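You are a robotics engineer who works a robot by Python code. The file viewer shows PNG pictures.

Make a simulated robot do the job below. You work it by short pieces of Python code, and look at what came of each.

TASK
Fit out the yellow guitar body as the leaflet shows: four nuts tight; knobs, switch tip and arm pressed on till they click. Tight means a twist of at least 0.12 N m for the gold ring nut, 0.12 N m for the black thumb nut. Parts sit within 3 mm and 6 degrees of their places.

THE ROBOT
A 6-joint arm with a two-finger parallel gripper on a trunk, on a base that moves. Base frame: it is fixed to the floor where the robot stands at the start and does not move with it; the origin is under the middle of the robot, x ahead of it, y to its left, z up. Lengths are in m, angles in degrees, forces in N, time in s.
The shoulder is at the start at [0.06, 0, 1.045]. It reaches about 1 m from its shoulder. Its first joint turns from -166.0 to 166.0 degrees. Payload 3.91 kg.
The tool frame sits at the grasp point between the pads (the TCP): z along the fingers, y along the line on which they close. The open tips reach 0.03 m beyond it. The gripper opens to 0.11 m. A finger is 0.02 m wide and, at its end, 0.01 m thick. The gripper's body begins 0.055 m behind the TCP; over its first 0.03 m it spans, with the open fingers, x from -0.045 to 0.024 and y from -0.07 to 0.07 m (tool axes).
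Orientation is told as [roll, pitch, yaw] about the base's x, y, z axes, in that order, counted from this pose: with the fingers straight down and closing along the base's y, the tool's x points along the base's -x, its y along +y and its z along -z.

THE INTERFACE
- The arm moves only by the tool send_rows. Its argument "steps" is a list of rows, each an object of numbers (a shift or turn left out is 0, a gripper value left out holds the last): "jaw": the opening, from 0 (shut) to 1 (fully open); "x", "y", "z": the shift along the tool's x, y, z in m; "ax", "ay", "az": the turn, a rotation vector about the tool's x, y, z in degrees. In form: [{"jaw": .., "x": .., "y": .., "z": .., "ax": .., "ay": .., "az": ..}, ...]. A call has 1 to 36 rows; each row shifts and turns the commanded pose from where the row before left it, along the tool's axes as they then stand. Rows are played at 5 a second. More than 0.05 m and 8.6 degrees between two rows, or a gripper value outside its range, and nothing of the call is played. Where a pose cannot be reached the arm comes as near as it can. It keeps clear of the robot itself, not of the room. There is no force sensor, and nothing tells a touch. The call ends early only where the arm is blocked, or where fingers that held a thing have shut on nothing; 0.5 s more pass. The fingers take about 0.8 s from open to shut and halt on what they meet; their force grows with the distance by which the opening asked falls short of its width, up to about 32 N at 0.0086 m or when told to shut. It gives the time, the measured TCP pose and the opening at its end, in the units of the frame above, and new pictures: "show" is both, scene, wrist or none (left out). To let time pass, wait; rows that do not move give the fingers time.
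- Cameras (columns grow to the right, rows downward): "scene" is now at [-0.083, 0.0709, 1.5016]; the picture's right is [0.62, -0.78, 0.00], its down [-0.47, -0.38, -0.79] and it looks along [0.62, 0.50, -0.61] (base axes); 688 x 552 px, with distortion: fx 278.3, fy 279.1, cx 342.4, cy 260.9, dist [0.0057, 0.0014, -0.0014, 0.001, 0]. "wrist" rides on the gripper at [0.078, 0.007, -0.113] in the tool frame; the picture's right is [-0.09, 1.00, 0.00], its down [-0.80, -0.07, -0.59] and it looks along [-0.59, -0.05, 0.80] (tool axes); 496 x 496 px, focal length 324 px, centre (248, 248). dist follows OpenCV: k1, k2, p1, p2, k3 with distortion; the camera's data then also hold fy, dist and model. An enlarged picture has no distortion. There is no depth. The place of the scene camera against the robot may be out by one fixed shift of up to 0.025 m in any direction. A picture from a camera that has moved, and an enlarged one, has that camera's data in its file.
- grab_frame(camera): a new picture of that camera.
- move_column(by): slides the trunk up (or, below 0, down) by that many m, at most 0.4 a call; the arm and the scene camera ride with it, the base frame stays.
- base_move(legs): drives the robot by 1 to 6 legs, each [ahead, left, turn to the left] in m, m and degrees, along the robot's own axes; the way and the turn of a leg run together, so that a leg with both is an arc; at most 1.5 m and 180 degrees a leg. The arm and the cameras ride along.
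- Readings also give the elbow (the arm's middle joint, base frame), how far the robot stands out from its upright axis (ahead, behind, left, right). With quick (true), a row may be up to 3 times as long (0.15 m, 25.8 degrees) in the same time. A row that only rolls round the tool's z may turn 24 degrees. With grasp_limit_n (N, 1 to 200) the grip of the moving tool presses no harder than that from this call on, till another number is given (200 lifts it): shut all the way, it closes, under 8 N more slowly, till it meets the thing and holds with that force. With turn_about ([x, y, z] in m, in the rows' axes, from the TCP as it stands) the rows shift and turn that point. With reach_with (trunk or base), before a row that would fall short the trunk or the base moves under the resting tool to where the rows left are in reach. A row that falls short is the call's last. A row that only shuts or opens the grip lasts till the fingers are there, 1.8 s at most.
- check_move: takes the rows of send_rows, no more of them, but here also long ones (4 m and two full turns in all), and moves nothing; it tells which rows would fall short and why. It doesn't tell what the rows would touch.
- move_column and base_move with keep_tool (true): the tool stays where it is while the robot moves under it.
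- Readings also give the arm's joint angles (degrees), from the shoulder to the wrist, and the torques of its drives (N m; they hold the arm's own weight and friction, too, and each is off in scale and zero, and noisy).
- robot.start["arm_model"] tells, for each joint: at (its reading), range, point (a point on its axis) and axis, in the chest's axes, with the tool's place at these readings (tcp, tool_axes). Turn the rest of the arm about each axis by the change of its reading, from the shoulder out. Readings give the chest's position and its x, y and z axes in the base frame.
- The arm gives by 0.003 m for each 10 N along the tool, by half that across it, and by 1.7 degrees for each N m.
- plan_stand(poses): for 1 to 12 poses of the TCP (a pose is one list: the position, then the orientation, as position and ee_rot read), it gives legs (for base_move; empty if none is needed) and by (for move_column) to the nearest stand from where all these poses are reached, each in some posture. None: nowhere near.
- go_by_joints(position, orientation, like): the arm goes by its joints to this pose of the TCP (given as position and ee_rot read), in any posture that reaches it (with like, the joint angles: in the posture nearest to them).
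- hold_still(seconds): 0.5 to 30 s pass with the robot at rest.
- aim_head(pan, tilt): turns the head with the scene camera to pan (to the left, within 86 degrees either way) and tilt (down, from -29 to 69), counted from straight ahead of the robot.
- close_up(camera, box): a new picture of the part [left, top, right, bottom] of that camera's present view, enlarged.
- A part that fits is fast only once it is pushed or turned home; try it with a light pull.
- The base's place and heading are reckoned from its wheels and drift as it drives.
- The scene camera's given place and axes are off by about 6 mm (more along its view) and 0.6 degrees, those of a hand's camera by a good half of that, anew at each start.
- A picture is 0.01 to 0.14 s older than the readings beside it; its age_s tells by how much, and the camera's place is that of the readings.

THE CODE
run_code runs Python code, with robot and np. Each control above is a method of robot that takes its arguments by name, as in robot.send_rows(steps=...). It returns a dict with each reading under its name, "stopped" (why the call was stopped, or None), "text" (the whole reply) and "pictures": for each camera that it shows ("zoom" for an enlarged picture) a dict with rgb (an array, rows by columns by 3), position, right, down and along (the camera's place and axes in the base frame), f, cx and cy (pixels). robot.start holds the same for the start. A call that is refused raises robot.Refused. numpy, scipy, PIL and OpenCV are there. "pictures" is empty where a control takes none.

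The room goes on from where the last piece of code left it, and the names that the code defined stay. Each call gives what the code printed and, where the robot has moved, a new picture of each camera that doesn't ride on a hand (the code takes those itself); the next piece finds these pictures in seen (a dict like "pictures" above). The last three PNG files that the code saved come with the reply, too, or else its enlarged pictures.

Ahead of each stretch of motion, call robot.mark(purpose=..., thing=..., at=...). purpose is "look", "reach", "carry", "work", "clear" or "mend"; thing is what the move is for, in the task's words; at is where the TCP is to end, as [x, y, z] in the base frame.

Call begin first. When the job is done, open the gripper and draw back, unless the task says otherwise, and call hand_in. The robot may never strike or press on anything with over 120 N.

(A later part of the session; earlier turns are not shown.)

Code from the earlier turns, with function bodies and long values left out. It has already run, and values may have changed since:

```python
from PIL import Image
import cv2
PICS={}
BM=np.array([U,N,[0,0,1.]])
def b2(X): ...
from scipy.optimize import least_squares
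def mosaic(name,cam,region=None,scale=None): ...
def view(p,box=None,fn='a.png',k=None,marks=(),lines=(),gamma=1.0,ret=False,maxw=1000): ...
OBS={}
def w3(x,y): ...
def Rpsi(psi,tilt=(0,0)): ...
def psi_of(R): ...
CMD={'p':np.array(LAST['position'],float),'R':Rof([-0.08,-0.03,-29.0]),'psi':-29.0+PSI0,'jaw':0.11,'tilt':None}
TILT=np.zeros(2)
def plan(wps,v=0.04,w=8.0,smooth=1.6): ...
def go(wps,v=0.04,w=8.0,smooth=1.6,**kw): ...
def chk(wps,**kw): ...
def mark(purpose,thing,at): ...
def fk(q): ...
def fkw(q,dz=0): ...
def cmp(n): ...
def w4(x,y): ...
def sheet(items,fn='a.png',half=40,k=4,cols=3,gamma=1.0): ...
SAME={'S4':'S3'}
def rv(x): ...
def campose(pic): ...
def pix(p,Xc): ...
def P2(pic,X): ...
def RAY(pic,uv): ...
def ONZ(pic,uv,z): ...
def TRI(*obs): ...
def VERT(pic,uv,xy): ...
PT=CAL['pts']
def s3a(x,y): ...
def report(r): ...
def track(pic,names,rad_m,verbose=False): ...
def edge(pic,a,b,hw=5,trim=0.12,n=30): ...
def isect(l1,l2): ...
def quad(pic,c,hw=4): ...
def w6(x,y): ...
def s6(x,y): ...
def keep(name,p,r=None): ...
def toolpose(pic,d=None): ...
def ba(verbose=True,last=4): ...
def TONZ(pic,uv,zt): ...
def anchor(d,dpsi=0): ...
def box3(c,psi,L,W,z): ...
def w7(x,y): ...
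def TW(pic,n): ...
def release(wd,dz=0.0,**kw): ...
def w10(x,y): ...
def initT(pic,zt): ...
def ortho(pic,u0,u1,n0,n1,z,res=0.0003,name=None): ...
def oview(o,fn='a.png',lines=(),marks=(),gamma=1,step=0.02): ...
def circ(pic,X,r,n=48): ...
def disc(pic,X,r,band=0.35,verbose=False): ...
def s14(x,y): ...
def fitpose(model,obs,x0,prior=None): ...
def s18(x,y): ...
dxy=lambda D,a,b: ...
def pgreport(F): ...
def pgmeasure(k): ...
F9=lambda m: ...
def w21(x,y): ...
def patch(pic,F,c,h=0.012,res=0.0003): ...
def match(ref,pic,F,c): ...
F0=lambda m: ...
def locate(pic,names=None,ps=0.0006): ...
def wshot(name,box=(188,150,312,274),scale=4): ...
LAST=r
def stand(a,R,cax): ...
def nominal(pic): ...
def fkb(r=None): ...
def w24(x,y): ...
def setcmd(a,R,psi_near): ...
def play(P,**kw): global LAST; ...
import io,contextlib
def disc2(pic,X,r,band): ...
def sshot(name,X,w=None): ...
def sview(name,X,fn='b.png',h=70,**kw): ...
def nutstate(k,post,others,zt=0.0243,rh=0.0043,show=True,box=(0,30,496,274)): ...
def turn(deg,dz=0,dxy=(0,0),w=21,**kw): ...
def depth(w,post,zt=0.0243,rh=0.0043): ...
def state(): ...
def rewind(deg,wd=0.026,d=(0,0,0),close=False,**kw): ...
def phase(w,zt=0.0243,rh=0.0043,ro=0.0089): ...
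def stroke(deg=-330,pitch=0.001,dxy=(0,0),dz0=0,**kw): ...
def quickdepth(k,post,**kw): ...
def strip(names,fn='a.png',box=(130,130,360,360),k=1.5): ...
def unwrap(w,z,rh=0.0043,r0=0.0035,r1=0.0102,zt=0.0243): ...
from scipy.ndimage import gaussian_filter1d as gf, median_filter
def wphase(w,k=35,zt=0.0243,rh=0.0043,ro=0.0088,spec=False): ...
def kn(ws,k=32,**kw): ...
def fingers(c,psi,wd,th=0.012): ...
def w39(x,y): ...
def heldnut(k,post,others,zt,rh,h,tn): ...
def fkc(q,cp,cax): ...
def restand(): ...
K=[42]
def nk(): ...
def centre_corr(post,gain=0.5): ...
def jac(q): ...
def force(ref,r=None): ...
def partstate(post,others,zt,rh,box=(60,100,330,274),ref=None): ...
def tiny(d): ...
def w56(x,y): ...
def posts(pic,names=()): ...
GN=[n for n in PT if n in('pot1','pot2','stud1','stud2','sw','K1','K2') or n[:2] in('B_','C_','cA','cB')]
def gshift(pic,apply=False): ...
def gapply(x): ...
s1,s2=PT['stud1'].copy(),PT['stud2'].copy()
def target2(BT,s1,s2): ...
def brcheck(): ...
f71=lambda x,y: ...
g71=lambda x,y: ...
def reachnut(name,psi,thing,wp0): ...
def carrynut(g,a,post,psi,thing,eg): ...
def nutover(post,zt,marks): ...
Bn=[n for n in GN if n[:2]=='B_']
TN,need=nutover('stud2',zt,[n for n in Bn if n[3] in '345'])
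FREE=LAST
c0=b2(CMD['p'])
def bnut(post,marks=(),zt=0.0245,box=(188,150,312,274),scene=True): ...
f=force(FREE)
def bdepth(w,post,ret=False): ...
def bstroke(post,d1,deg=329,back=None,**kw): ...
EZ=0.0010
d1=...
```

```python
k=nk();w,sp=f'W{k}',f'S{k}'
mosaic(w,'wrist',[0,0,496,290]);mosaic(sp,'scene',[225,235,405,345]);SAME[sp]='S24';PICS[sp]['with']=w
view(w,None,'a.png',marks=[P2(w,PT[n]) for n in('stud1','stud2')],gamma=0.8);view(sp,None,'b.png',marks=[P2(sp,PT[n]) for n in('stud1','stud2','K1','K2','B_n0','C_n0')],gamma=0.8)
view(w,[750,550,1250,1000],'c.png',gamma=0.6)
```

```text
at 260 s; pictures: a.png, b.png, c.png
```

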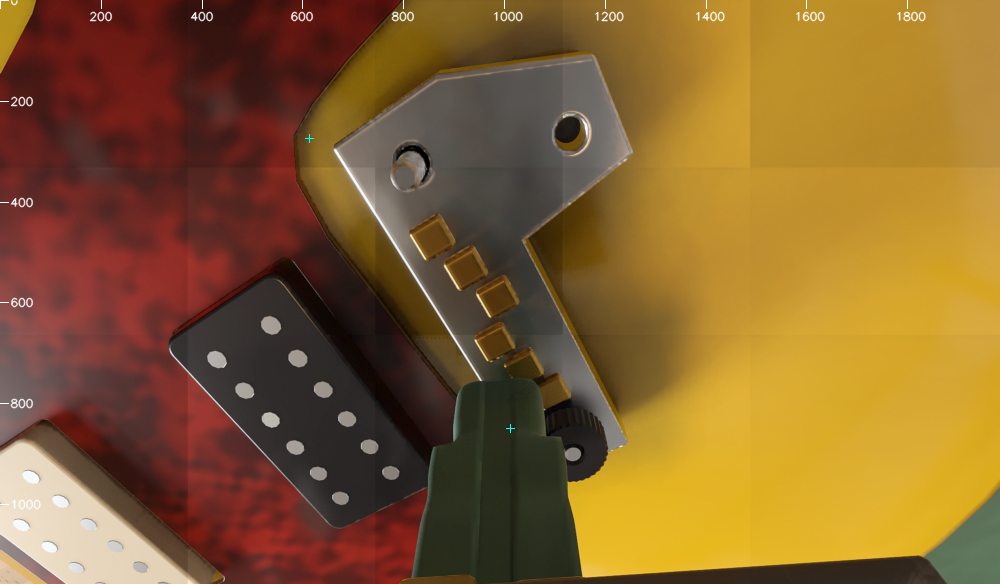

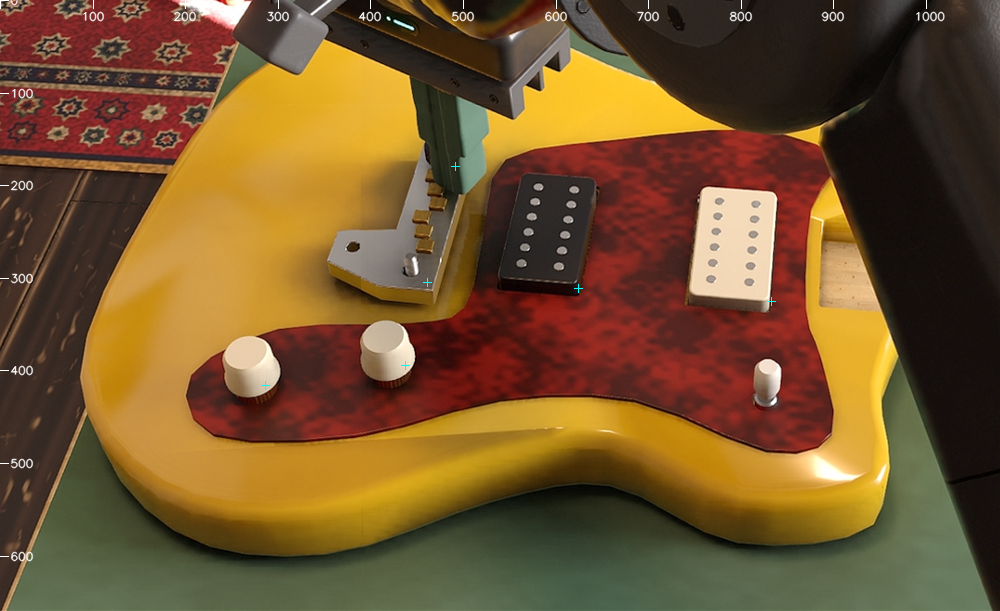

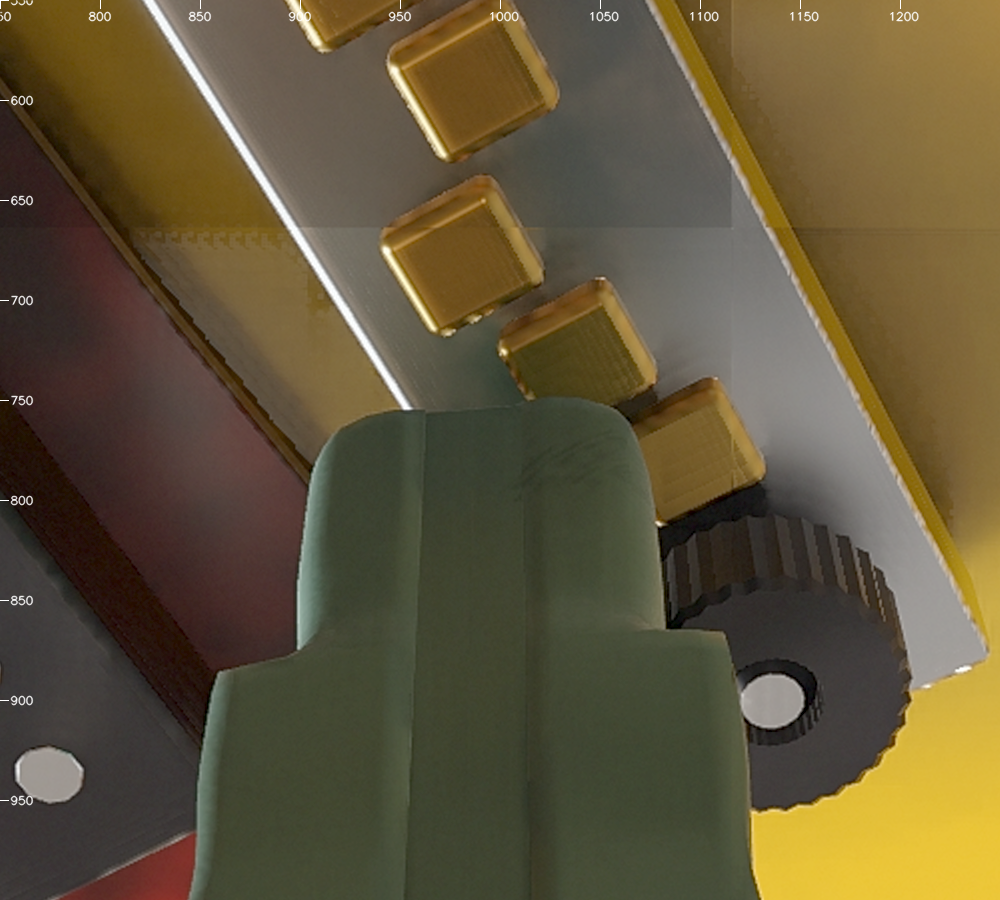

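```python
PT0={n:PT[n].copy() for n in GN}
pairs={'K1':(248,352),'K2':(384,336),'B_n0':(558.5,266),'B_f5':(538.5,187),'C_n0':(749.5,281.5),'C_f5':(719,201)}
A=[];b=[]
for n,uv in pairs.items():
    d=(ONZ(sp,np.array(uv)*1.08,PT[n][2])-PT[n])[:2];p=PT[n][:2]-[-0.2,0.76];A+=[[1,0,-p[1]],[0,1,p[0]]];b+=list(d)
x=np.linalg.lstsq(np.array(A),np.array(b),rcond=None)[0];print(x);gapply(x)
x=gshift(sp)-np.array([0.00018,-0.00018,np.radians(0.035)]);gapply(x)
for n in ('stud1','stud2','K1','sw'): print(n,PT[n],np.round((PT[n]-PT0[n])*1000,1))
posts(w,['stud1','stud2']+Bn+[n for n in GN if n[:2]=='C_']);a,R=locate(w)
print('depth',bdepth(w,'stud2'),'psi',psi_of(BM.T@R))
zbr=0.9159
for nm,uvw,uvs,r_ in (('br_c',w6(571,133),np.array([352.5,246.5])*1.08,0.0032),):
    u1=disc(w,ONZ(w,uvw,zbr),r_,0.15,True)[0];u2=disc(sp,ONZ(sp,uvs,zbr),r_,0.3,True)[0];print(nm,TRI((w,u1),(sp,u2)),ONZ(w,u1,zbr),ONZ(sp,u2,zbr))
print('br_b',disc(w,ONZ(w,w6(413,165),zbr),0.0044,0.12,True)[1],PT['stud1'])
print('saddle',TRI((w,w6(432,238)),(sp,np.array([425,244])*1.08)))
```

```text
[-0.0104  0.0131 -0.0246]
S79 23 shift mm [-0.41 -0.01] deg -0.063 rms 0.3
stud1 [-0.2825  0.7608  0.926 ] [-11.3  15.1  -0. ]
stud2 [-0.2803  0.835   0.926 ] [-9.3 15.1 -0. ]
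K1 [-0.3427  0.6968  0.9303] [-13.   16.7  -0. ]
sw [-0.1138  0.7064  0.9231] [-12.7  10.7  -0. ]
   stud1 [-0.05 -0.07] 2.05 55
   stud2 [-0.22 -0.34] 2.04 71
C_n1 REJ [-5.3  1.6] [1.17 1.49] 0.086
C_n2 REJ [1.9 0.3] [1.12 1.42] 0.078
C_n3 REJ [-4.5  5.6] [1.19 1.37] 0.12
C_f1 REJ [2.7 0.8] [0.8  1.39] 0.137
C_f3 REJ [0.2 4.3] [1.07 1.33] 0.097
C_f4 REJ [1.2 1.7] [1.13 1.41] 0.141
  locate W79 16 d [-0.17  0.33  0.47] tool [-0.2693  0.819   0.9499] tool-cmd [ 1.38 -1.03  1.22] res 6.2
depth -0.1 psi 63.49015018785861
W79 shift mm [ 0.27 -0.08] r 3.19 inl 58
S79 shift mm [ 0.15 -0.01] r 3.12 inl 30
br_c (array([-0.3139,  0.7733,  0.9152]), [0.19, 0.19]) [-0.314   0.7731  0.9159] [-0.3135  0.7728  0.9159]
W79 shift mm [ 0.07 -0.15] r 4.3 inl 56
br_b [-0.2835  0.7608  0.9159] [-0.2825  0.7608  0.926 ]
saddle (array([-0.2788,  0.7747,  0.9183]), [0.24, 0.24])
at 260 s; pictures: none, as the robot has not moved
```

```python
setcmd(a-[-0.0005,0,0.0005],R,63);CMD['jaw']=0.0
s2=PT['stud2'].copy();s1=PT['stud1'].copy()
mark('mend','black thumb nut',(s2[0],s2[1],0.952))
t=s2-[-0.0005,0,0]
go([(b2(CMD['p'])[0]+0.001,b2(CMD['p'])[1]-0.001,0.963,None,0.0,0.008),(t[0]+0.005,t[1]-0.007,0.966,100,0.028),(t[0],t[1],0.965,270,0.028),(t[0],t[1],0.9525,295,0.028,0.006)],v=0.02,w=8.4)
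def regrip_view(post,marks):
    k=nk();w=f'W{k}';mosaic(w,'wrist',[188,166,496,290])
    with contextlib.redirect_stdout(io.StringIO()): posts(w,[post]+marks)
    a,R=locate(w);d=bdepth(w,post);print('  depth',d,'tool-post',np.round((a-PT[post])*1000,2),'grip depth',round(30-(a-PT[post])[2]*1000-d,2));return a,d
a,d1=regrip_view('stud2',['B_n5','B_f5','B_n4','B_f4','C_f5'])
view(f'W{K[0]}',None,'a.png',gamma=0.7);sshot(f'S{K[0]}',s2,f'W{K[0]}');sview(f'S{K[0]}',s2)
```

```text
t=267.3 stop=None cmd=[-0.2798  0.835   0.9525] psi=295.0 fk-cmd=[-1.4 -1.   1.8] rot=[0.23 0.5  0.04] read-cmd=[1.6 1.2 1.2] grip=0.0273 chestz=1.0447
   q=[-109.7, 57.0, 0.0, 51.3, 0.3, 71.1, -164.8] tq=[-0.38, -27.88, 0.47, -8.51, -1.03, -0.03, -0.1]
  locate W80 3 d [ 0.44  0.55 -0.52] tool [-0.2808  0.8345  0.9538] tool-cmd [-0.93 -0.46  1.29] res 1.8
  depth -0.18 tool-post [-0.43 -0.46 27.8 ] grip depth 2.38
at 267 s; pictures: scene, a.png, b.png
```

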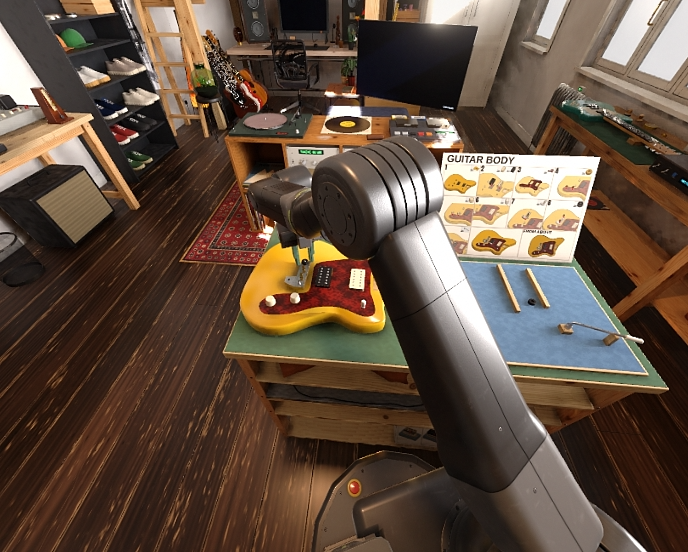

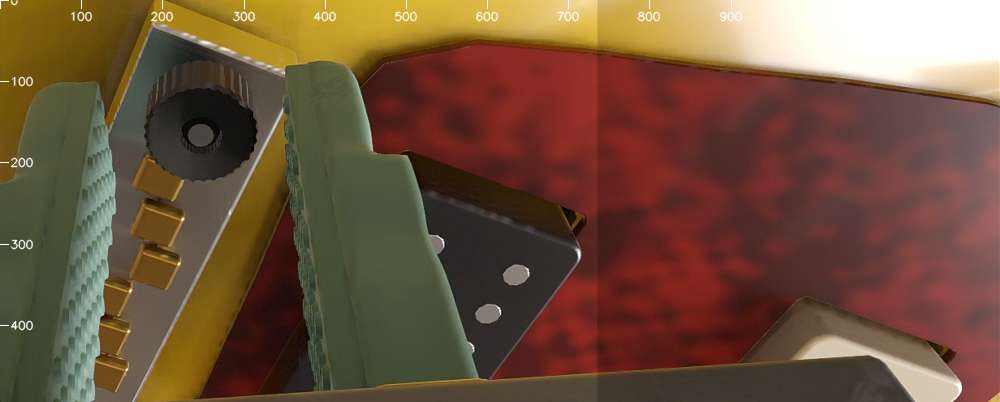

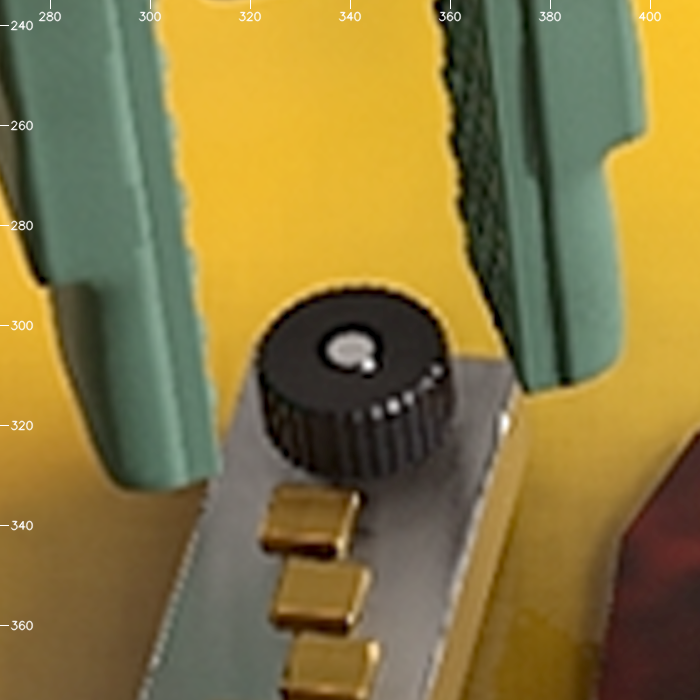

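```python
FREE=LAST
def bphase(w,post,k=32):
    c=bdepth(w,post,True);t=np.radians(np.arange(0,360,0.5));rs=np.linspace(0.0076,0.0092,61)
    G=c+np.c_[np.cos(t),np.sin(t),0*t][:,None]*rs[None,:,None];p=P2(w,G).astype(np.float32)
    v=cv2.remap(PICS[w]['rgb'],p[...,0],p[...,1],cv2.INTER_CUBIC).astype(float)
    d=np.linalg.norm(v-v[:,:6].mean(1,keepdims=True),axis=2);th=np.maximum(0.35*d.max(1,keepdims=True),6);r=rs[(d>th).argmax(1)]
    r=np.clip(r-median_filter(r,41,mode='wrap'),-2e-4,2e-4);Fq=np.fft.rfft(r)/360;ph=(-np.degrees(np.angle(Fq[k]))/k)%(360/k)
    print(' ',w,'teeth',25+np.abs(Fq[25:45]).argmax(),'amp',round(abs(Fq[k])*1000,3),'world',round(ph,1),'in hand',round((ph-psi_of(BM.T@toolpose(w)[1]))%(360/k),1))
for w in('W76','W77','W78','W80'): bphase(w,'stud2')
c0=b2(CMD['p']);go([(c0[0]+0.0003,c0[1]+0.0003,c0[2]-0.0014)],v=0.004,smooth=0.5)
z=fkb()[0][2];print('tool z',z);assert z>0.9512
stroke(-40,0.001);bnut('stud2',['stud2']);w=f'W{K[0]}';print(bdepth(w,'stud2'));bphase(w,'stud2')
```

```text
W76 teeth 32 amp 0.086 world 3.7 in hand 1.4
  W77 teeth 32 amp 0.084 world 10.7 in hand 11.0
  W78 teeth 30 amp 0.07 world 10.7 in hand 11.1
  W80 teeth 32 amp 0.104 world 1.0 in hand 9.7
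t=267.8 stop=None cmd=[-0.2795  0.8353  0.9511] psi=295.0 fk-cmd=[-1.  -0.2  0.9] rot=[0.22 0.5  0.04] read-cmd=[3.  0.6 1.5] grip=0.0273 chestz=1.0447
   q=[-109.6, 57.2, 0.0, 51.3, 0.3, 70.9, -164.9] tq=[-0.27, -27.85, 0.36, -8.13, -0.96, -0.09, -0.05]
tool z 0.9519811937555027
t=269.8 stop=None cmd=[-0.2795  0.8353  0.951 ] psi=255.0 fk-cmd=[-1.4  0.1  1.4] rot=[ 0.03 -0.04  0.23] read-cmd=[2.7 0.8 1.7] grip=0.0169 chestz=1.0447
   q=[-109.7, 57.5, 0.0, 50.7, 0.0, 71.7, -124.9] tq=[-0.67, -28.16, 0.23, -9.51, -0.98, -0.43, -0.22]
  [81] marks 1 tool-post [ 0.06  0.77 26.09] force [ 1.7 -1.2 -0.3] nut in tool [ 0.12  0.2  24.5 ] (69) top(wrist) 0.926
1.94
  W81 teeth 34 amp 0.006 world 7.7 in hand 11.2
at 270 s; pictures: scene, p81.png
```

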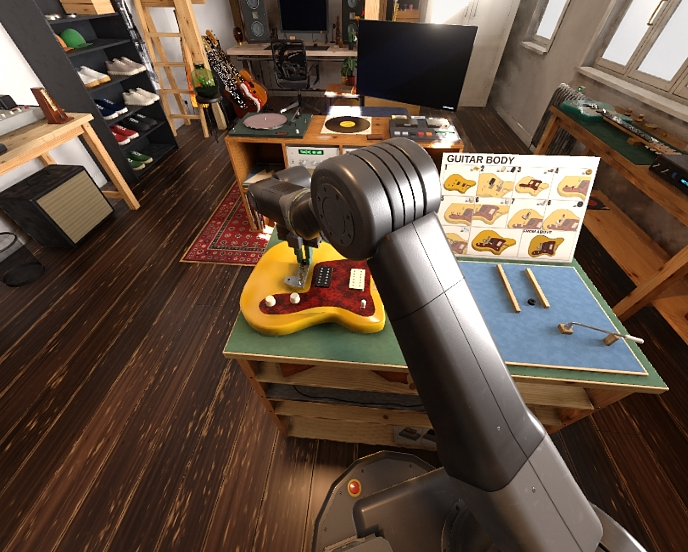

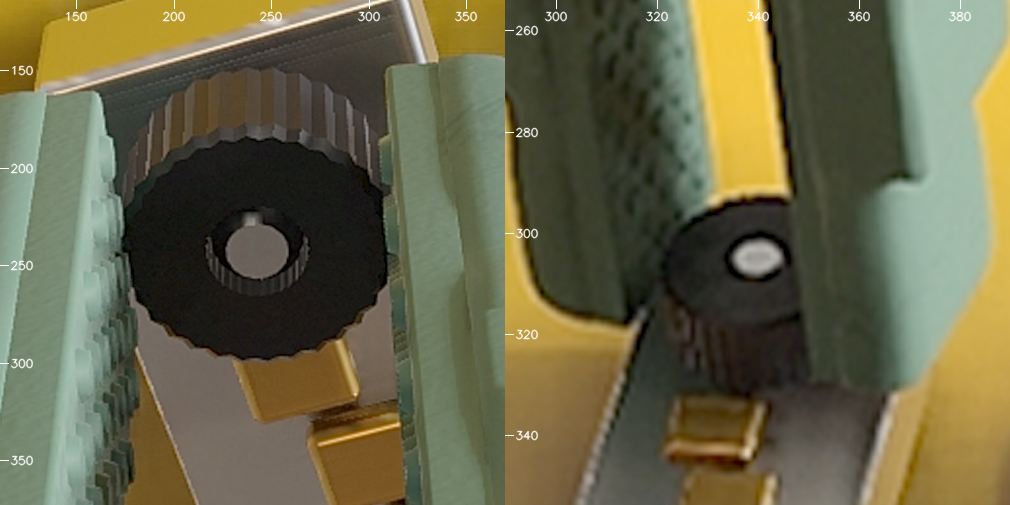

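```python
def rim(w,c):
    t=np.radians(np.arange(0,360,0.5));rs=np.linspace(0.0068,0.0098,101);e=np.c_[np.cos(t),np.sin(t),0*t]
    p=P2(w,c+e[:,None]*rs[None,:,None]).astype(np.float32);v=cv2.remap(cv2.GaussianBlur(PICS[w]['rgb'],(0,0),0.6),p[...,0],p[...,1],cv2.INTER_CUBIC).astype(float)
    d=np.linalg.norm(v-v[:,:8].mean(1,keepdims=True),axis=2);i0=(d>9).argmax(1);r=np.zeros(len(t))
    for j,i in enumerate(i0):
        m=d[j,i:i+10].max();r[j]=rs[max(i-6,0)+(d[j,max(i-6,0):i+10]>0.5*m).argmax()]
    return t,r,(i0>0)
def bdepth(w,post,ret=False):
    X=ONZ(w,OBS[w,post],PT[post][2]);c=X.copy()
    for it in range(3):
        t,r,ok=rim(w,c);A=np.c_[np.ones(len(t)),np.cos(t),np.sin(t),np.cos(32*t),np.sin(32*t)][ok]
        s=least_squares(lambda x:(A@x-r[ok]*1000)/0.06,np.r_[np.median(r[ok])*1000,0,0,0,0],loss='soft_l1')
        s=least_squares(lambda x:(A@x-r[ok]*1000)/0.06,s.x,loss='cauchy');c=c+np.r_[s.x[1:3]/1000,0]
    z=VERT(w,P2(w,c),X);o,d=RAY(w,P2(w,c));tt=(X[:2]-o[:2])@d[:2]/(d[:2]@d[:2]);dd=(X[2]-(o+tt*d)[2])*1000
    ph=(np.degrees(np.arctan2(s.x[4],s.x[3]))/32)%11.25
    if ret: return round(dd,2),round(ph,1),round((ph-psi_of(BM.T@toolpose(w)[1]))%11.25,1),round(s.x[0],2),round(np.hypot(*s.x[3:]),3)
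    return round(float(dd),2)
for w in('W76','W77','W78','W79','W80','W81'): print(w,'depth,world,hand,r,amp',*bdepth(w,'stud2',True))
```

```text
W76 depth,world,hand,r,amp -1.96 3.3 1.1 8.38 0.111
W77 depth,world,hand,r,amp -1.07 0.3 0.6 8.32 0.115
W78 depth,world,hand,r,amp -0.19 10.9 0.1 8.31 0.117
W79 depth,world,hand,r,amp -0.09 0.6 4.6 8.29 0.108
W80 depth,world,hand,r,amp -0.2 0.4 9.1 8.27 0.106
W81 depth,world,hand,r,amp -0.04 7.0 10.5 8.28 0.121
at 270 s; pictures: none, as the robot has not moved
```

```python
def bcheck(post,scene=False):
    a,R=bnut(post,[post],scene=scene);w=f'W{K[0]}';o=bdepth(w,post,True);print('  depth,world,hand,r,amp',*o,'grip',LAST['grip_width']);return a,o
turn(-72,-0.0002,dxy=(0,-0.0002));a,o=bcheck('stud2')
f=force(FREE)
if o[0]>0.05 and np.linalg.norm((a-s2)[:2])<0.0015 and np.linalg.norm(f[:2])<5:
    turn(-217,-0.0006);a,o=bcheck('stud2',True)
```

```text
t=271.1 stop=None cmd=[-0.2795  0.8351  0.9508] psi=183.0 fk-cmd=[-0.9 -0.6  0.6] rot=[-0.31 -0.2  -0.  ] read-cmd=[3.  0.4 1.7] grip=0.016 chestz=1.0449
   q=[-109.7, 57.7, 0.0, 50.5, 0.1, 72.1, -52.7] tq=[-1.07, -27.14, 0.23, -9.73, -0.59, -0.92, -0.04]
  [82] marks 1 tool-post [ 0.17  0.29 25.26] force [ 4.1 -2.2  1.8] nut in tool [ 0.16  0.18 24.5 ] (68) top(wrist) 0.926
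  depth,world,hand,r,amp 0.13 2.2 10.4 8.21 0.104 grip 0.016
t=273.8 stop=None cmd=[-0.2795  0.8351  0.9502] psi=-34.0 fk-cmd=[-2.1 -0.4  0.7] rot=[-0.15  0.18 -0.06] read-cmd=[1.4 1.8 0.4] grip=0.016 chestz=1.0449
   q=[-109.7, 57.6, 0.0, 50.7, 0.3, 71.6, 164.3] tq=[-0.54, -26.71, 0.24, -7.81, -0.72, -0.23, -0.11]
  [83] marks 1 tool-post [-0.38  0.29 25.08] force [ 1.1 -0.2  2.4] nut in tool [ 0.62  0.36 24.5 ] (39) top(wrist) 0.9246
  depth,world,hand,r,amp 0.7 11.1 0.2 8.25 0.111 grip 0.016
at 274 s; pictures: scene, p82.png, p83.png
```

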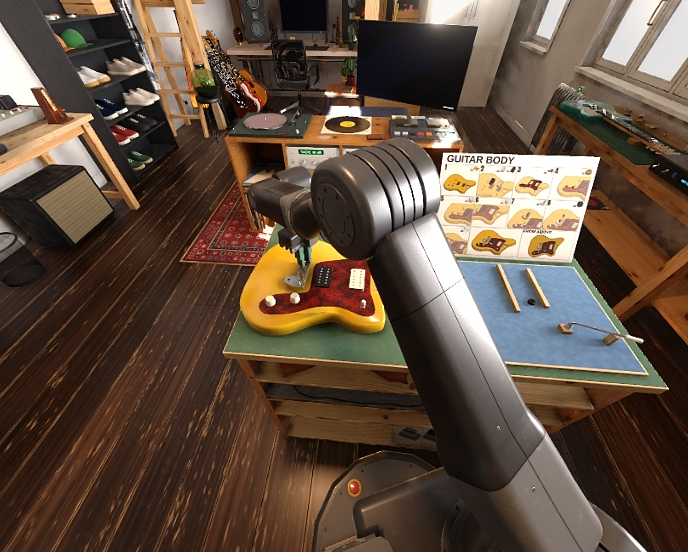

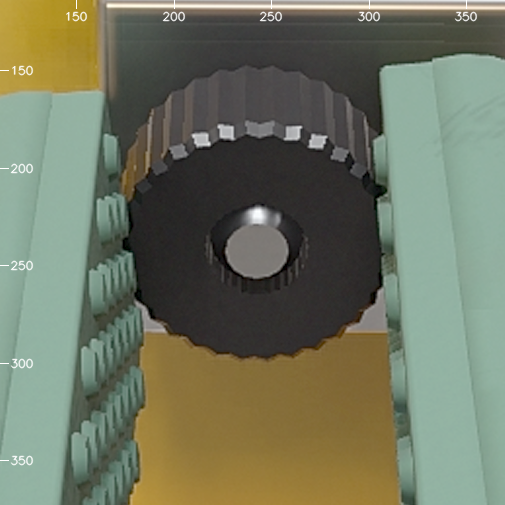

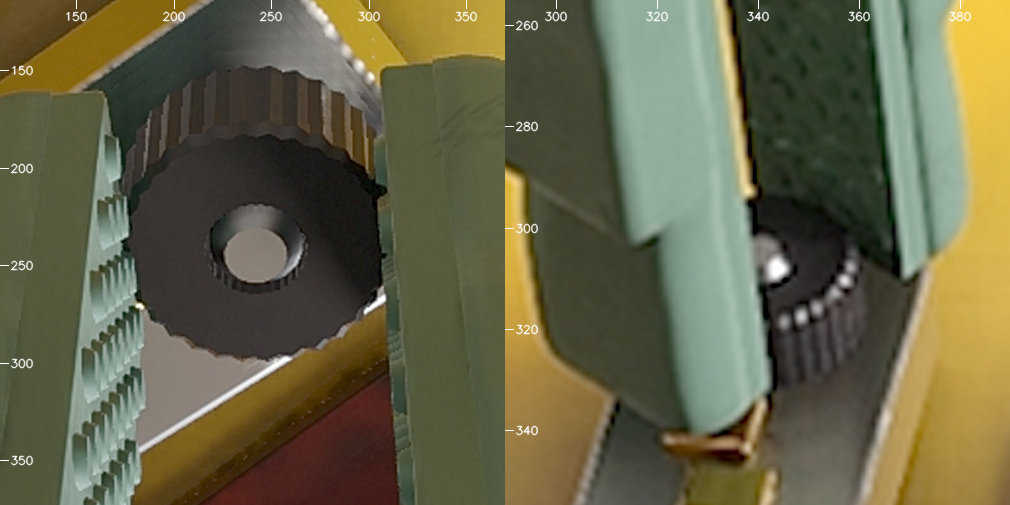

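```python
def bstroke(post,deg,ztool,marks,back=None,**kw):
    global FREE
    a,_=toolpose(f'W{K[0]}');cc=0.5*(PT[post]-a)[:2]
    rewind(back or deg,d=(cc[0],cc[1],ztool-EZ-b2(CMD['p'])[2]));FREE=LAST
    a,d=regrip_view(post,marks)
    for it in range(2):
        e=np.r_[PT[post][:2],ztool]-a
        if -0.0007<e[2]<0.0003 and np.linalg.norm(e[:2])<0.0011: break
        go([tuple(b2(CMD['p'])+e*[0.6,0.6,0.9])],v=0.004,smooth=0.5);FREE=LAST;a,d=regrip_view(post,marks)
    assert a[2]>ztool-0.0005 and 30-(a-PT[post])[2]*1000-d>2.5
    stroke(-deg,0.0009,**kw);return bcheck(post,True)
EZ=0.0008;M2=['B_n5','B_f5','B_n4']
a,o=bstroke('stud2',329,0.9515,M2)
```

```text
t=278.0 stop=None cmd=[-0.2793  0.8349  0.9507] psi=295.0 fk-cmd=[-1.9 -0.4  0.2] rot=[-0.1   0.1   0.27] read-cmd=[ 1.2  1.8 -0.6] grip=0.0262 chestz=1.0463
   q=[-109.7, 57.5, 0.0, 50.9, 0.2, 71.5, -165.0] tq=[-0.31, -28.02, -0.02, -8.44, -1.13, 0.03, -0.03]
  locate W84 3 d [ 0.63  0.45 -0.76] tool [-0.2806  0.835   0.9501] tool-cmd [-1.26  0.05 -0.57] res 2.1
  depth 0.7 tool-post [-0.27  0.01 24.13] grip depth 5.17
t=278.4 stop=None cmd=[-0.2792  0.8349  0.9519] psi=295.0 fk-cmd=[-2.8  0.4  0.7] rot=[-0.02  0.17  0.08] read-cmd=[ 2.6  1.1 -0. ] grip=0.0262 chestz=1.0463
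   q=[-109.7, 57.5, 0.0, 50.6, 0.2, 71.7, -164.8] tq=[0.06, -27.22, 0.52, -8.55, -0.95, -0.01, -0.07]
  locate W85 3 d [ 0.85  0.36 -0.94] tool [-0.2811  0.8357  0.9517] tool-cmd [-1.93  0.81 -0.24] res 2.1
  depth 0.71 tool-post [-0.78  0.76 25.7 ] grip depth 3.59
t=283.0 stop=None cmd=[-0.2792  0.8349  0.9511] psi=-34.0 fk-cmd=[-2.1  0.   0.2] rot=[0.02 0.43 0.12] read-cmd=[ 2.4  1.8 -0. ] grip=0.0164 chestz=1.0463
   q=[-109.6, 57.4, 0.0, 51.0, 0.4, 71.2, 164.0] tq=[1.61, -28.12, 0.45, -8.47, -1.46, -0.04, 0.02]
  [86] marks 1 tool-post [-0.58  0.44 25.33] force [-1.8 -1.5 -0.9] nut in tool [ 0.5   0.22 24.5 ] (55) top(wrist) 0.9244
  depth,world,hand,r,amp 1.06 9.6 9.7 8.27 0.113 grip 0.0164
at 283 s; pictures: scene, p86.png
```

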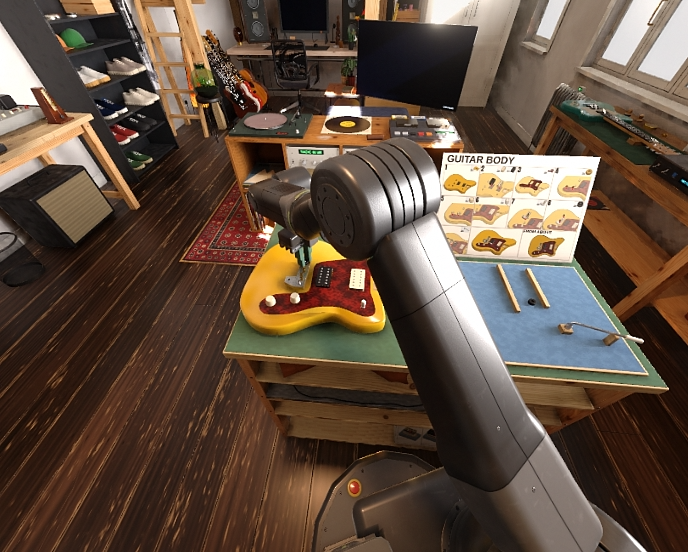

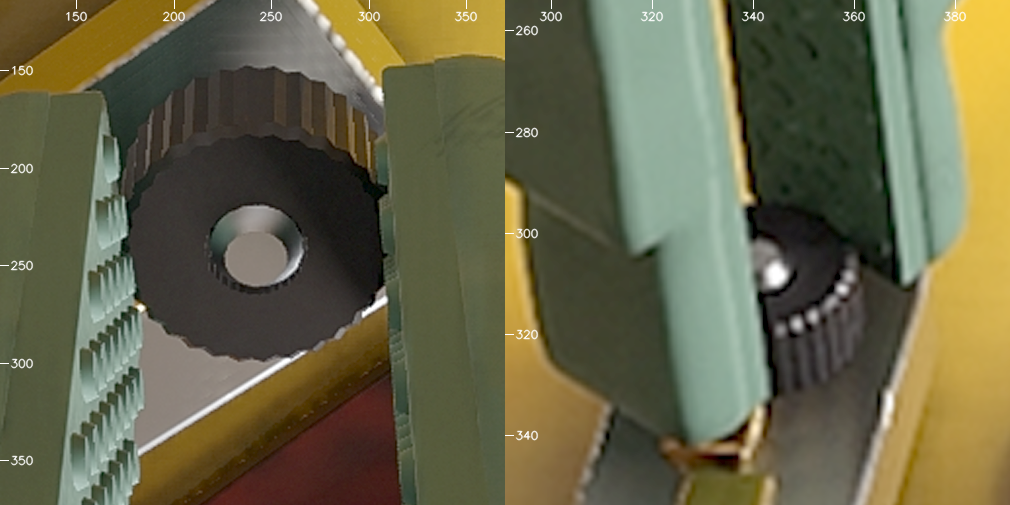

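```python
print(gshift(f'S{K[0]}'))
rewind(55,d=(0.0002,-0.0001,0));FREE=LAST
a,d=regrip_view('stud2',[]);print(bdepth(f'W{K[0]}','stud2',True))
assert 0.9505<a[2]<0.9522
stroke(-9,0,grasp_limit_n=30);bcheck('stud2')
for i in range(2):
    tiny(-7);bcheck('stud2')
```

```text
S86 19 shift mm [ 0.23 -0.39] deg 0.015 rms 0.29
[ 0.0002 -0.0004  0.0003]
t=284.8 stop=None cmd=[-0.279   0.8348  0.9511] psi=21.0 fk-cmd=[-1.5  0.5 -0.2] rot=[-0.02  0.17  0.17] read-cmd=[ 1.5  2.4 -0.8] grip=0.026 chestz=1.0463
   q=[-109.6, 57.5, 0.0, 50.9, 0.2, 71.4, 109.0] tq=[-0.27, -27.95, 0.0, -8.54, -1.01, 0.06, -0.1]
  locate W87 1 d [0.19 0.26 0.14] tool [-0.2802  0.8356  0.9511] tool-cmd [-1.27  0.8  -0.05] res 0.1
  depth 1.09 tool-post [ 0.08  0.65 25.07] grip depth 3.84
(np.float64(1.09), np.float64(10.4), np.float64(0.5), np.float64(8.21), np.float64(0.117))
t=286.3 stop=None cmd=[-0.279   0.8348  0.9511] psi=12.0 fk-cmd=[-1.8 -0.1  0.5] rot=[0.19 0.22 0.3 ] read-cmd=[1.6 1.4 0.6] grip=0.0162 chestz=1.0463
   q=[-109.7, 57.3, 0.0, 51.2, 0.1, 71.1, 118.0] tq=[-0.44, -28.26, 0.4, -7.81, -0.88, -0.03, -0.01]
  [88] marks 1 tool-post [-0.2  -0.23 25.7 ] force [0.5 0.2 0.5] nut in tool [ 1.32  0.09 24.5 ] (44) top(wrist) 0.9243
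  depth,world,hand,r,amp 1.1 10.3 9.2 8.22 0.122 grip 0.0162
psi 5.00 q7 124.7 lag 0.51 tq7 0.13 grip 0.0162 F [-0.4 -2.4  0.4]
  [89] marks 1 tool-post [ 0.18  0.   25.63] force [-0.4 -2.4  0.4] nut in tool [ 1.7   0.04 24.5 ] (42) top(wrist) 0.9244
  depth,world,hand,r,amp 1.12 7.7 2.2 8.23 0.111 grip 0.0162
psi -2.00 q7 131.6 lag 0.57 tq7 0.17 grip 0.0163 F [ 0.8  0.3 -0.2]
  [90] marks 1 tool-post [ 0.12 -0.06 25.91] force [ 0.8  0.3 -0.2] nut in tool [ 1.69  0.3  24.5 ] (39) top(wrist) 0.9244
  depth,world,hand,r,amp 1.14 2.6 4.0 8.25 0.116 grip 0.0163
at 288 s; pictures: scene, p88.png, p89.png, p90.png
```

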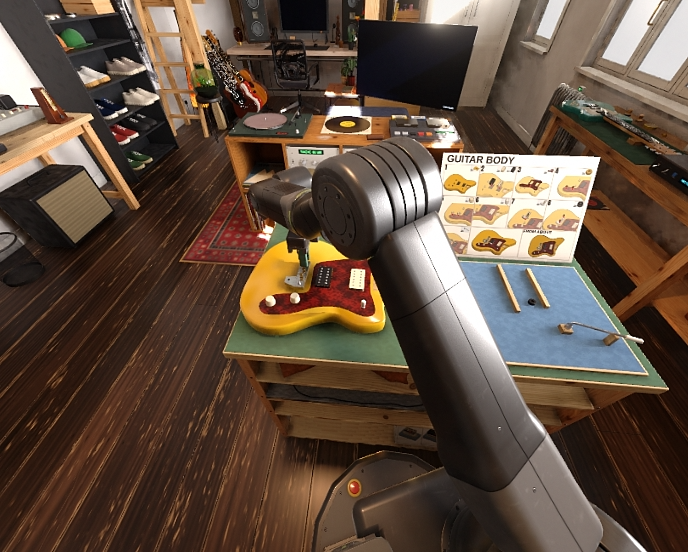

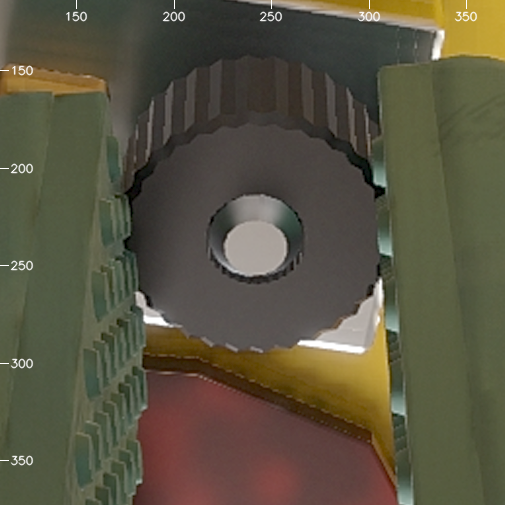

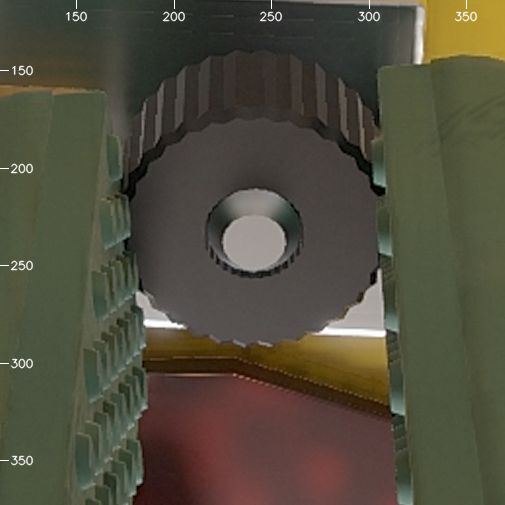

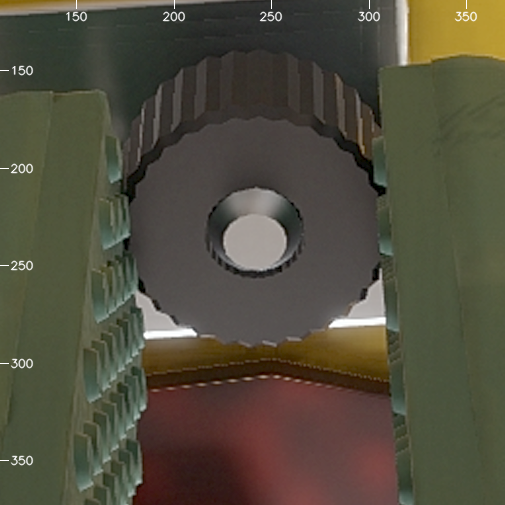

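```python
mark('clear','black thumb nut',(s2[0],s2[1],0.975))
release(0.028)
g,a,R=reachnut('blk2',190,'second black thumb nut',[(None,None,0.975,6,None,0.02),(-0.245,0.832,0.997,18,0.029)])
sp=f'S{K[0]}';sshot(sp,np.array([-0.26,0.77,0.92]));print(gshift(sp));sview(sp,(s1+s2)/2,h=110)
```

```text
t=288.3 stop=None cmd=[-0.279   0.8348  0.9511] psi=-2.0 fk-cmd=[-2.1 -0.5  0.4] rot=[-0.02  0.16  0.07] read-cmd=[1.8 1.1 0.8] grip=0.0278 chestz=1.0463
   q=[-109.7, 57.4, 0.0, 51.0, 0.2, 71.4, 132.2] tq=[0.4, -27.32, 0.61, -8.43, -0.98, 0.02, -0.09]
t=295.0 stop=None cmd=[0.3302 0.7803 0.917 ] psi=190.0 fk-cmd=[-2.8  1.  -3.5] rot=[0.04 0.59 0.12] read-cmd=[ 0.6  0.  -4.3] grip=0.0278 chestz=1.0451
   q=[-51.3, 47.1, 0.0, 79.5, 0.7, 53.5, -118.6] tq=[-0.38, -23.34, 0.62, -6.37, -0.93, -0.03, -0.05]
W91 shift mm [-0.86 -0.11] r 3.26 inl 59
  locate W91 1 d [ 0.66  0.09 -0.33] tool [0.328  0.7814 0.9132] tool-cmd [-2.18  1.09 -3.81] res 0.2
t=296.1 stop=None cmd=[0.332  0.778  0.9064] psi=190.0 fk-cmd=[-1.5  0.6 -3.7] rot=[0.03 0.58 0.11] read-cmd=[ 1.9 -0.2 -2.9] grip=0.0278 chestz=1.0451
   q=[-50.9, 48.0, 0.0, 80.0, 0.7, 52.1, -119.0] tq=[0.29, -22.78, 0.29, -6.19, -0.87, -0.07, -0.06]
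W92 shift mm [ 0.04 -0.47] r 3.28 inl 68
  locate W92 1 d [-0.04  0.46  0.  ] tool [0.3305 0.7791 0.9028] tool-cmd [-1.59  1.06 -3.69] res 0.1
nut in tool [-0.0003 -0.0001  0.0246]
S92 26 shift mm [ 0.25 -0.17] deg 0.027 rms 0.29
[ 0.0002 -0.0002  0.0005]
at 296 s; pictures: scene, a.png, b.png
```

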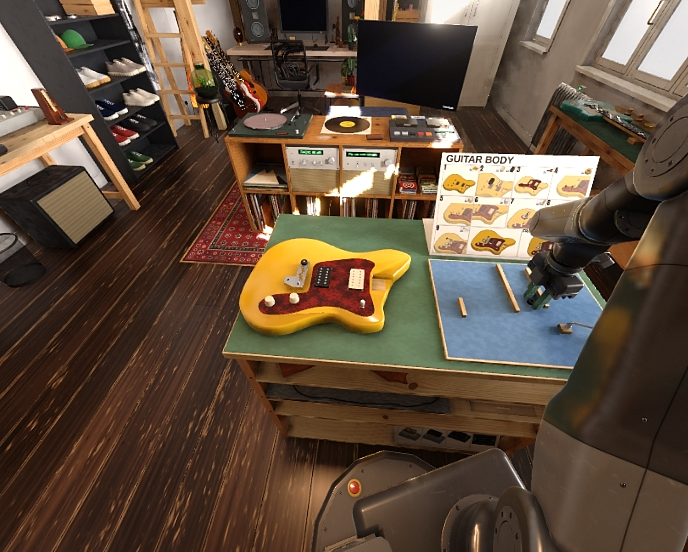

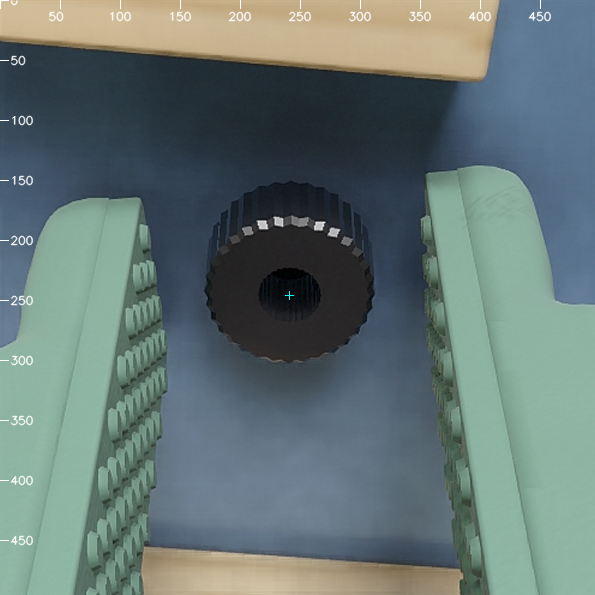

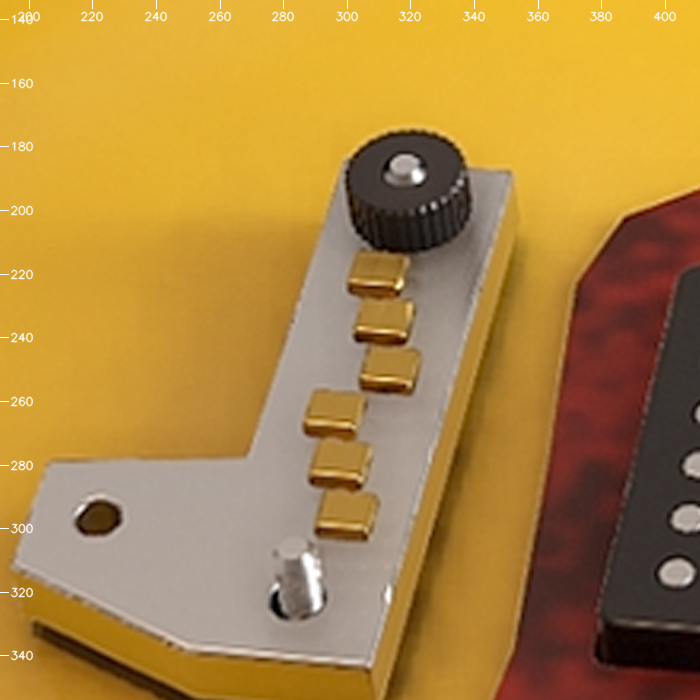

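```python
TILT[:]=[0,-0.2]
zt=carrynut(g,a,'stud1',298.5,'second black thumb nut',np.array([-0.0013,0.0004,0]))
TN,need=nutover('stud1',zt,['B_n0','B_n1','B_n2','B_n3','B_f2','B_f3','B_f4','B_f5'])
w=f'W{K[0]}';posts(w,['stud2']);a,R=locate(w);print('need',np.round((s1-a-R@(TN+[0,0,0.008]))*1000,2))
```

```text
t=297.5 stop=None cmd=[0.3316 0.778  0.9065] psi=190.0 fk-cmd=[-2.1  1.8 -3.8] rot=[-0.19  0.24  0.21] read-cmd=[ 1.   1.3 -3.3] grip=0.0161 chestz=1.0451
   q=[-51.2, 48.1, 0.0, 79.9, 0.2, 52.2, -118.5] tq=[-0.46, -23.47, 0.24, -6.0, -0.83, 0.0, -0.03]
t=302.4 stop=None cmd=[-0.2812  0.7604  0.9625] psi=298.5 fk-cmd=[-0.8 -0.5 -0.2] rot=[-0.03  0.1   0.04] read-cmd=[ 1.6 -0.1 -0.3] grip=0.0161 chestz=1.0443
   q=[-114.4, 49.6, 0.0, 64.7, 0.0, 65.7, -163.5] tq=[0.17, -24.44, 0.27, -8.38, -0.92, 0.08, -0.13]
  locate W93 8 d [-0.14 -0.04  0.05] tool [-0.2822  0.7598  0.9624] tool-cmd [-0.95 -0.55 -0.14] res 2.0
W93 shift mm [ 0.73 -1.12] r 3.29 inl 36
S93 shift mm [-0.2   0.45] r 3.21 inl 35
nut by fk [-0.001   0.0001  0.0246] by two cameras [-0.0008  0.0001  0.0242] [0.01, 0.01]
need [-0.93  1.72 -4.07]
  locate W93 8 d [-0.14 -0.04  0.05] tool [-0.2822  0.7598  0.9624] tool-cmd [-0.95 -0.55 -0.14] res 2.0
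need [-0.93  1.72 -4.07]
at 302 s; pictures: scene, a.png, b.png
```

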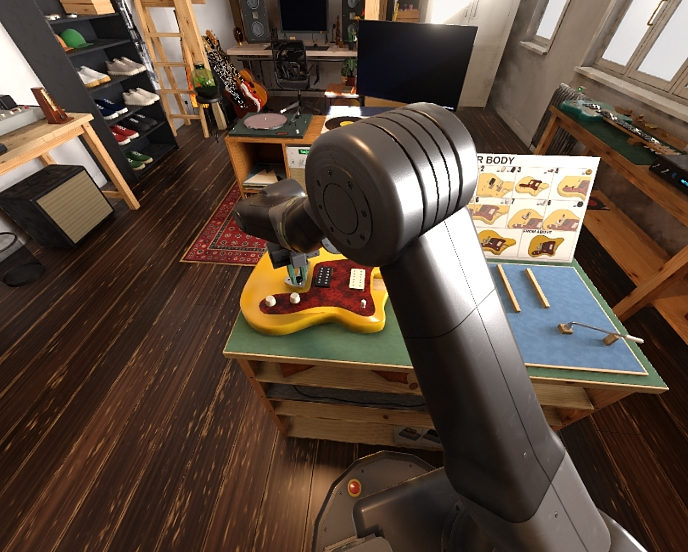

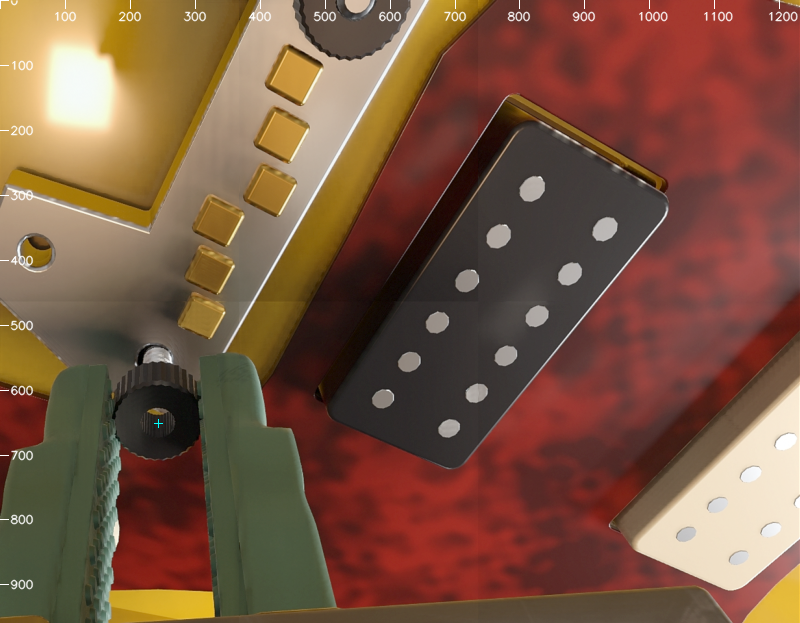

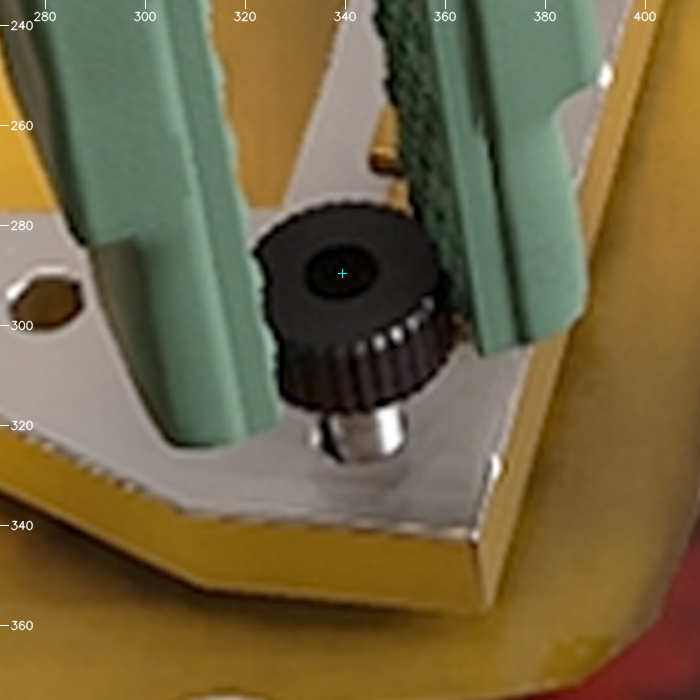

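```python
FREE=LAST;c0=b2(CMD['p'])
go([(c0[0]+need[0]*0.9,c0[1]+need[1]*0.9,0.9605),(None,None,0.9506)],v=0.004)
a,o=bcheck('stud1',True);f=force(FREE)
def turn_c(deg,dz,T):
    c0=b2(CMD['p']);P=plan([(c0[0],c0[1],c0[2]+dz,CMD['psi']+deg)],w=21,smooth=1.2);T=np.r_[T[:2],0];c=(BM@Rpsi(CMD['psi']))@T
    for s in P: s[:3]+=c-(BM@Rpsi(s[3]))@T
    return play(P)
if f[2]>1.5 and -2.3<o[0]<-1.6 and a[2]>0.9515:
    mark('work','second black thumb nut',(s1[0],s1[1],0.951))
    T=(s1-a)@toolpose(f'W{K[0]}')[1];print(T)
    try: turn_c(-329,-0.0003,T)
    except robot.Refused as e: print(e);turn(-329,-0.0003)
    a,o=bcheck('stud1',True)
```

```text
t=303.7 stop=None cmd=[-0.2821  0.7619  0.9506] psi=298.5 fk-cmd=[-1.4 -0.9  1.4] rot=[-0.01  0.1   0.14] read-cmd=[2.6 1.1 0.4] grip=0.0161 chestz=1.0444
   q=[-114.4, 50.6, 0.0, 64.7, 0.0, 64.7, -163.6] tq=[1.47, -22.41, 0.01, -6.72, -1.19, -0.1, -0.1]
  [94] marks 1 tool-post [-0.43  0.51 25.95] force [-1.4 -2.3  4.2] nut in tool [ 0.2   0.16 24.5 ] (72) top(wrist) 0.926
  depth,world,hand,r,amp -1.93 7.6 1.5 8.37 0.103 grip 0.0161
[-0.0006  0.0001  0.026 ]
t=307.5 stop=None cmd=[-0.2823  0.7617  0.9503] psi=-30.5 fk-cmd=[-1.7 -1.   0.9] rot=[-0.21  0.16  0.25] read-cmd=[2.  2.2 0.2] grip=0.0161 chestz=1.0443
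   q=[-114.4, 50.7, 0.0, 64.6, 0.2, 64.8, 165.2] tq=[0.43, -24.49, 0.24, -7.72, -1.09, -0.66, -0.11]
  [95] marks 1 tool-post [-0.79  0.49 25.34] force [ 1.4 -2.9  2.1] nut in tool [-0.4   0.07 24.5 ] (70) top(wrist) 0.926
  depth,world,hand,r,amp -1.05 4.5 1.0 8.35 0.111 grip 0.0161
at 308 s; pictures: scene, p94.png, p95.png
```

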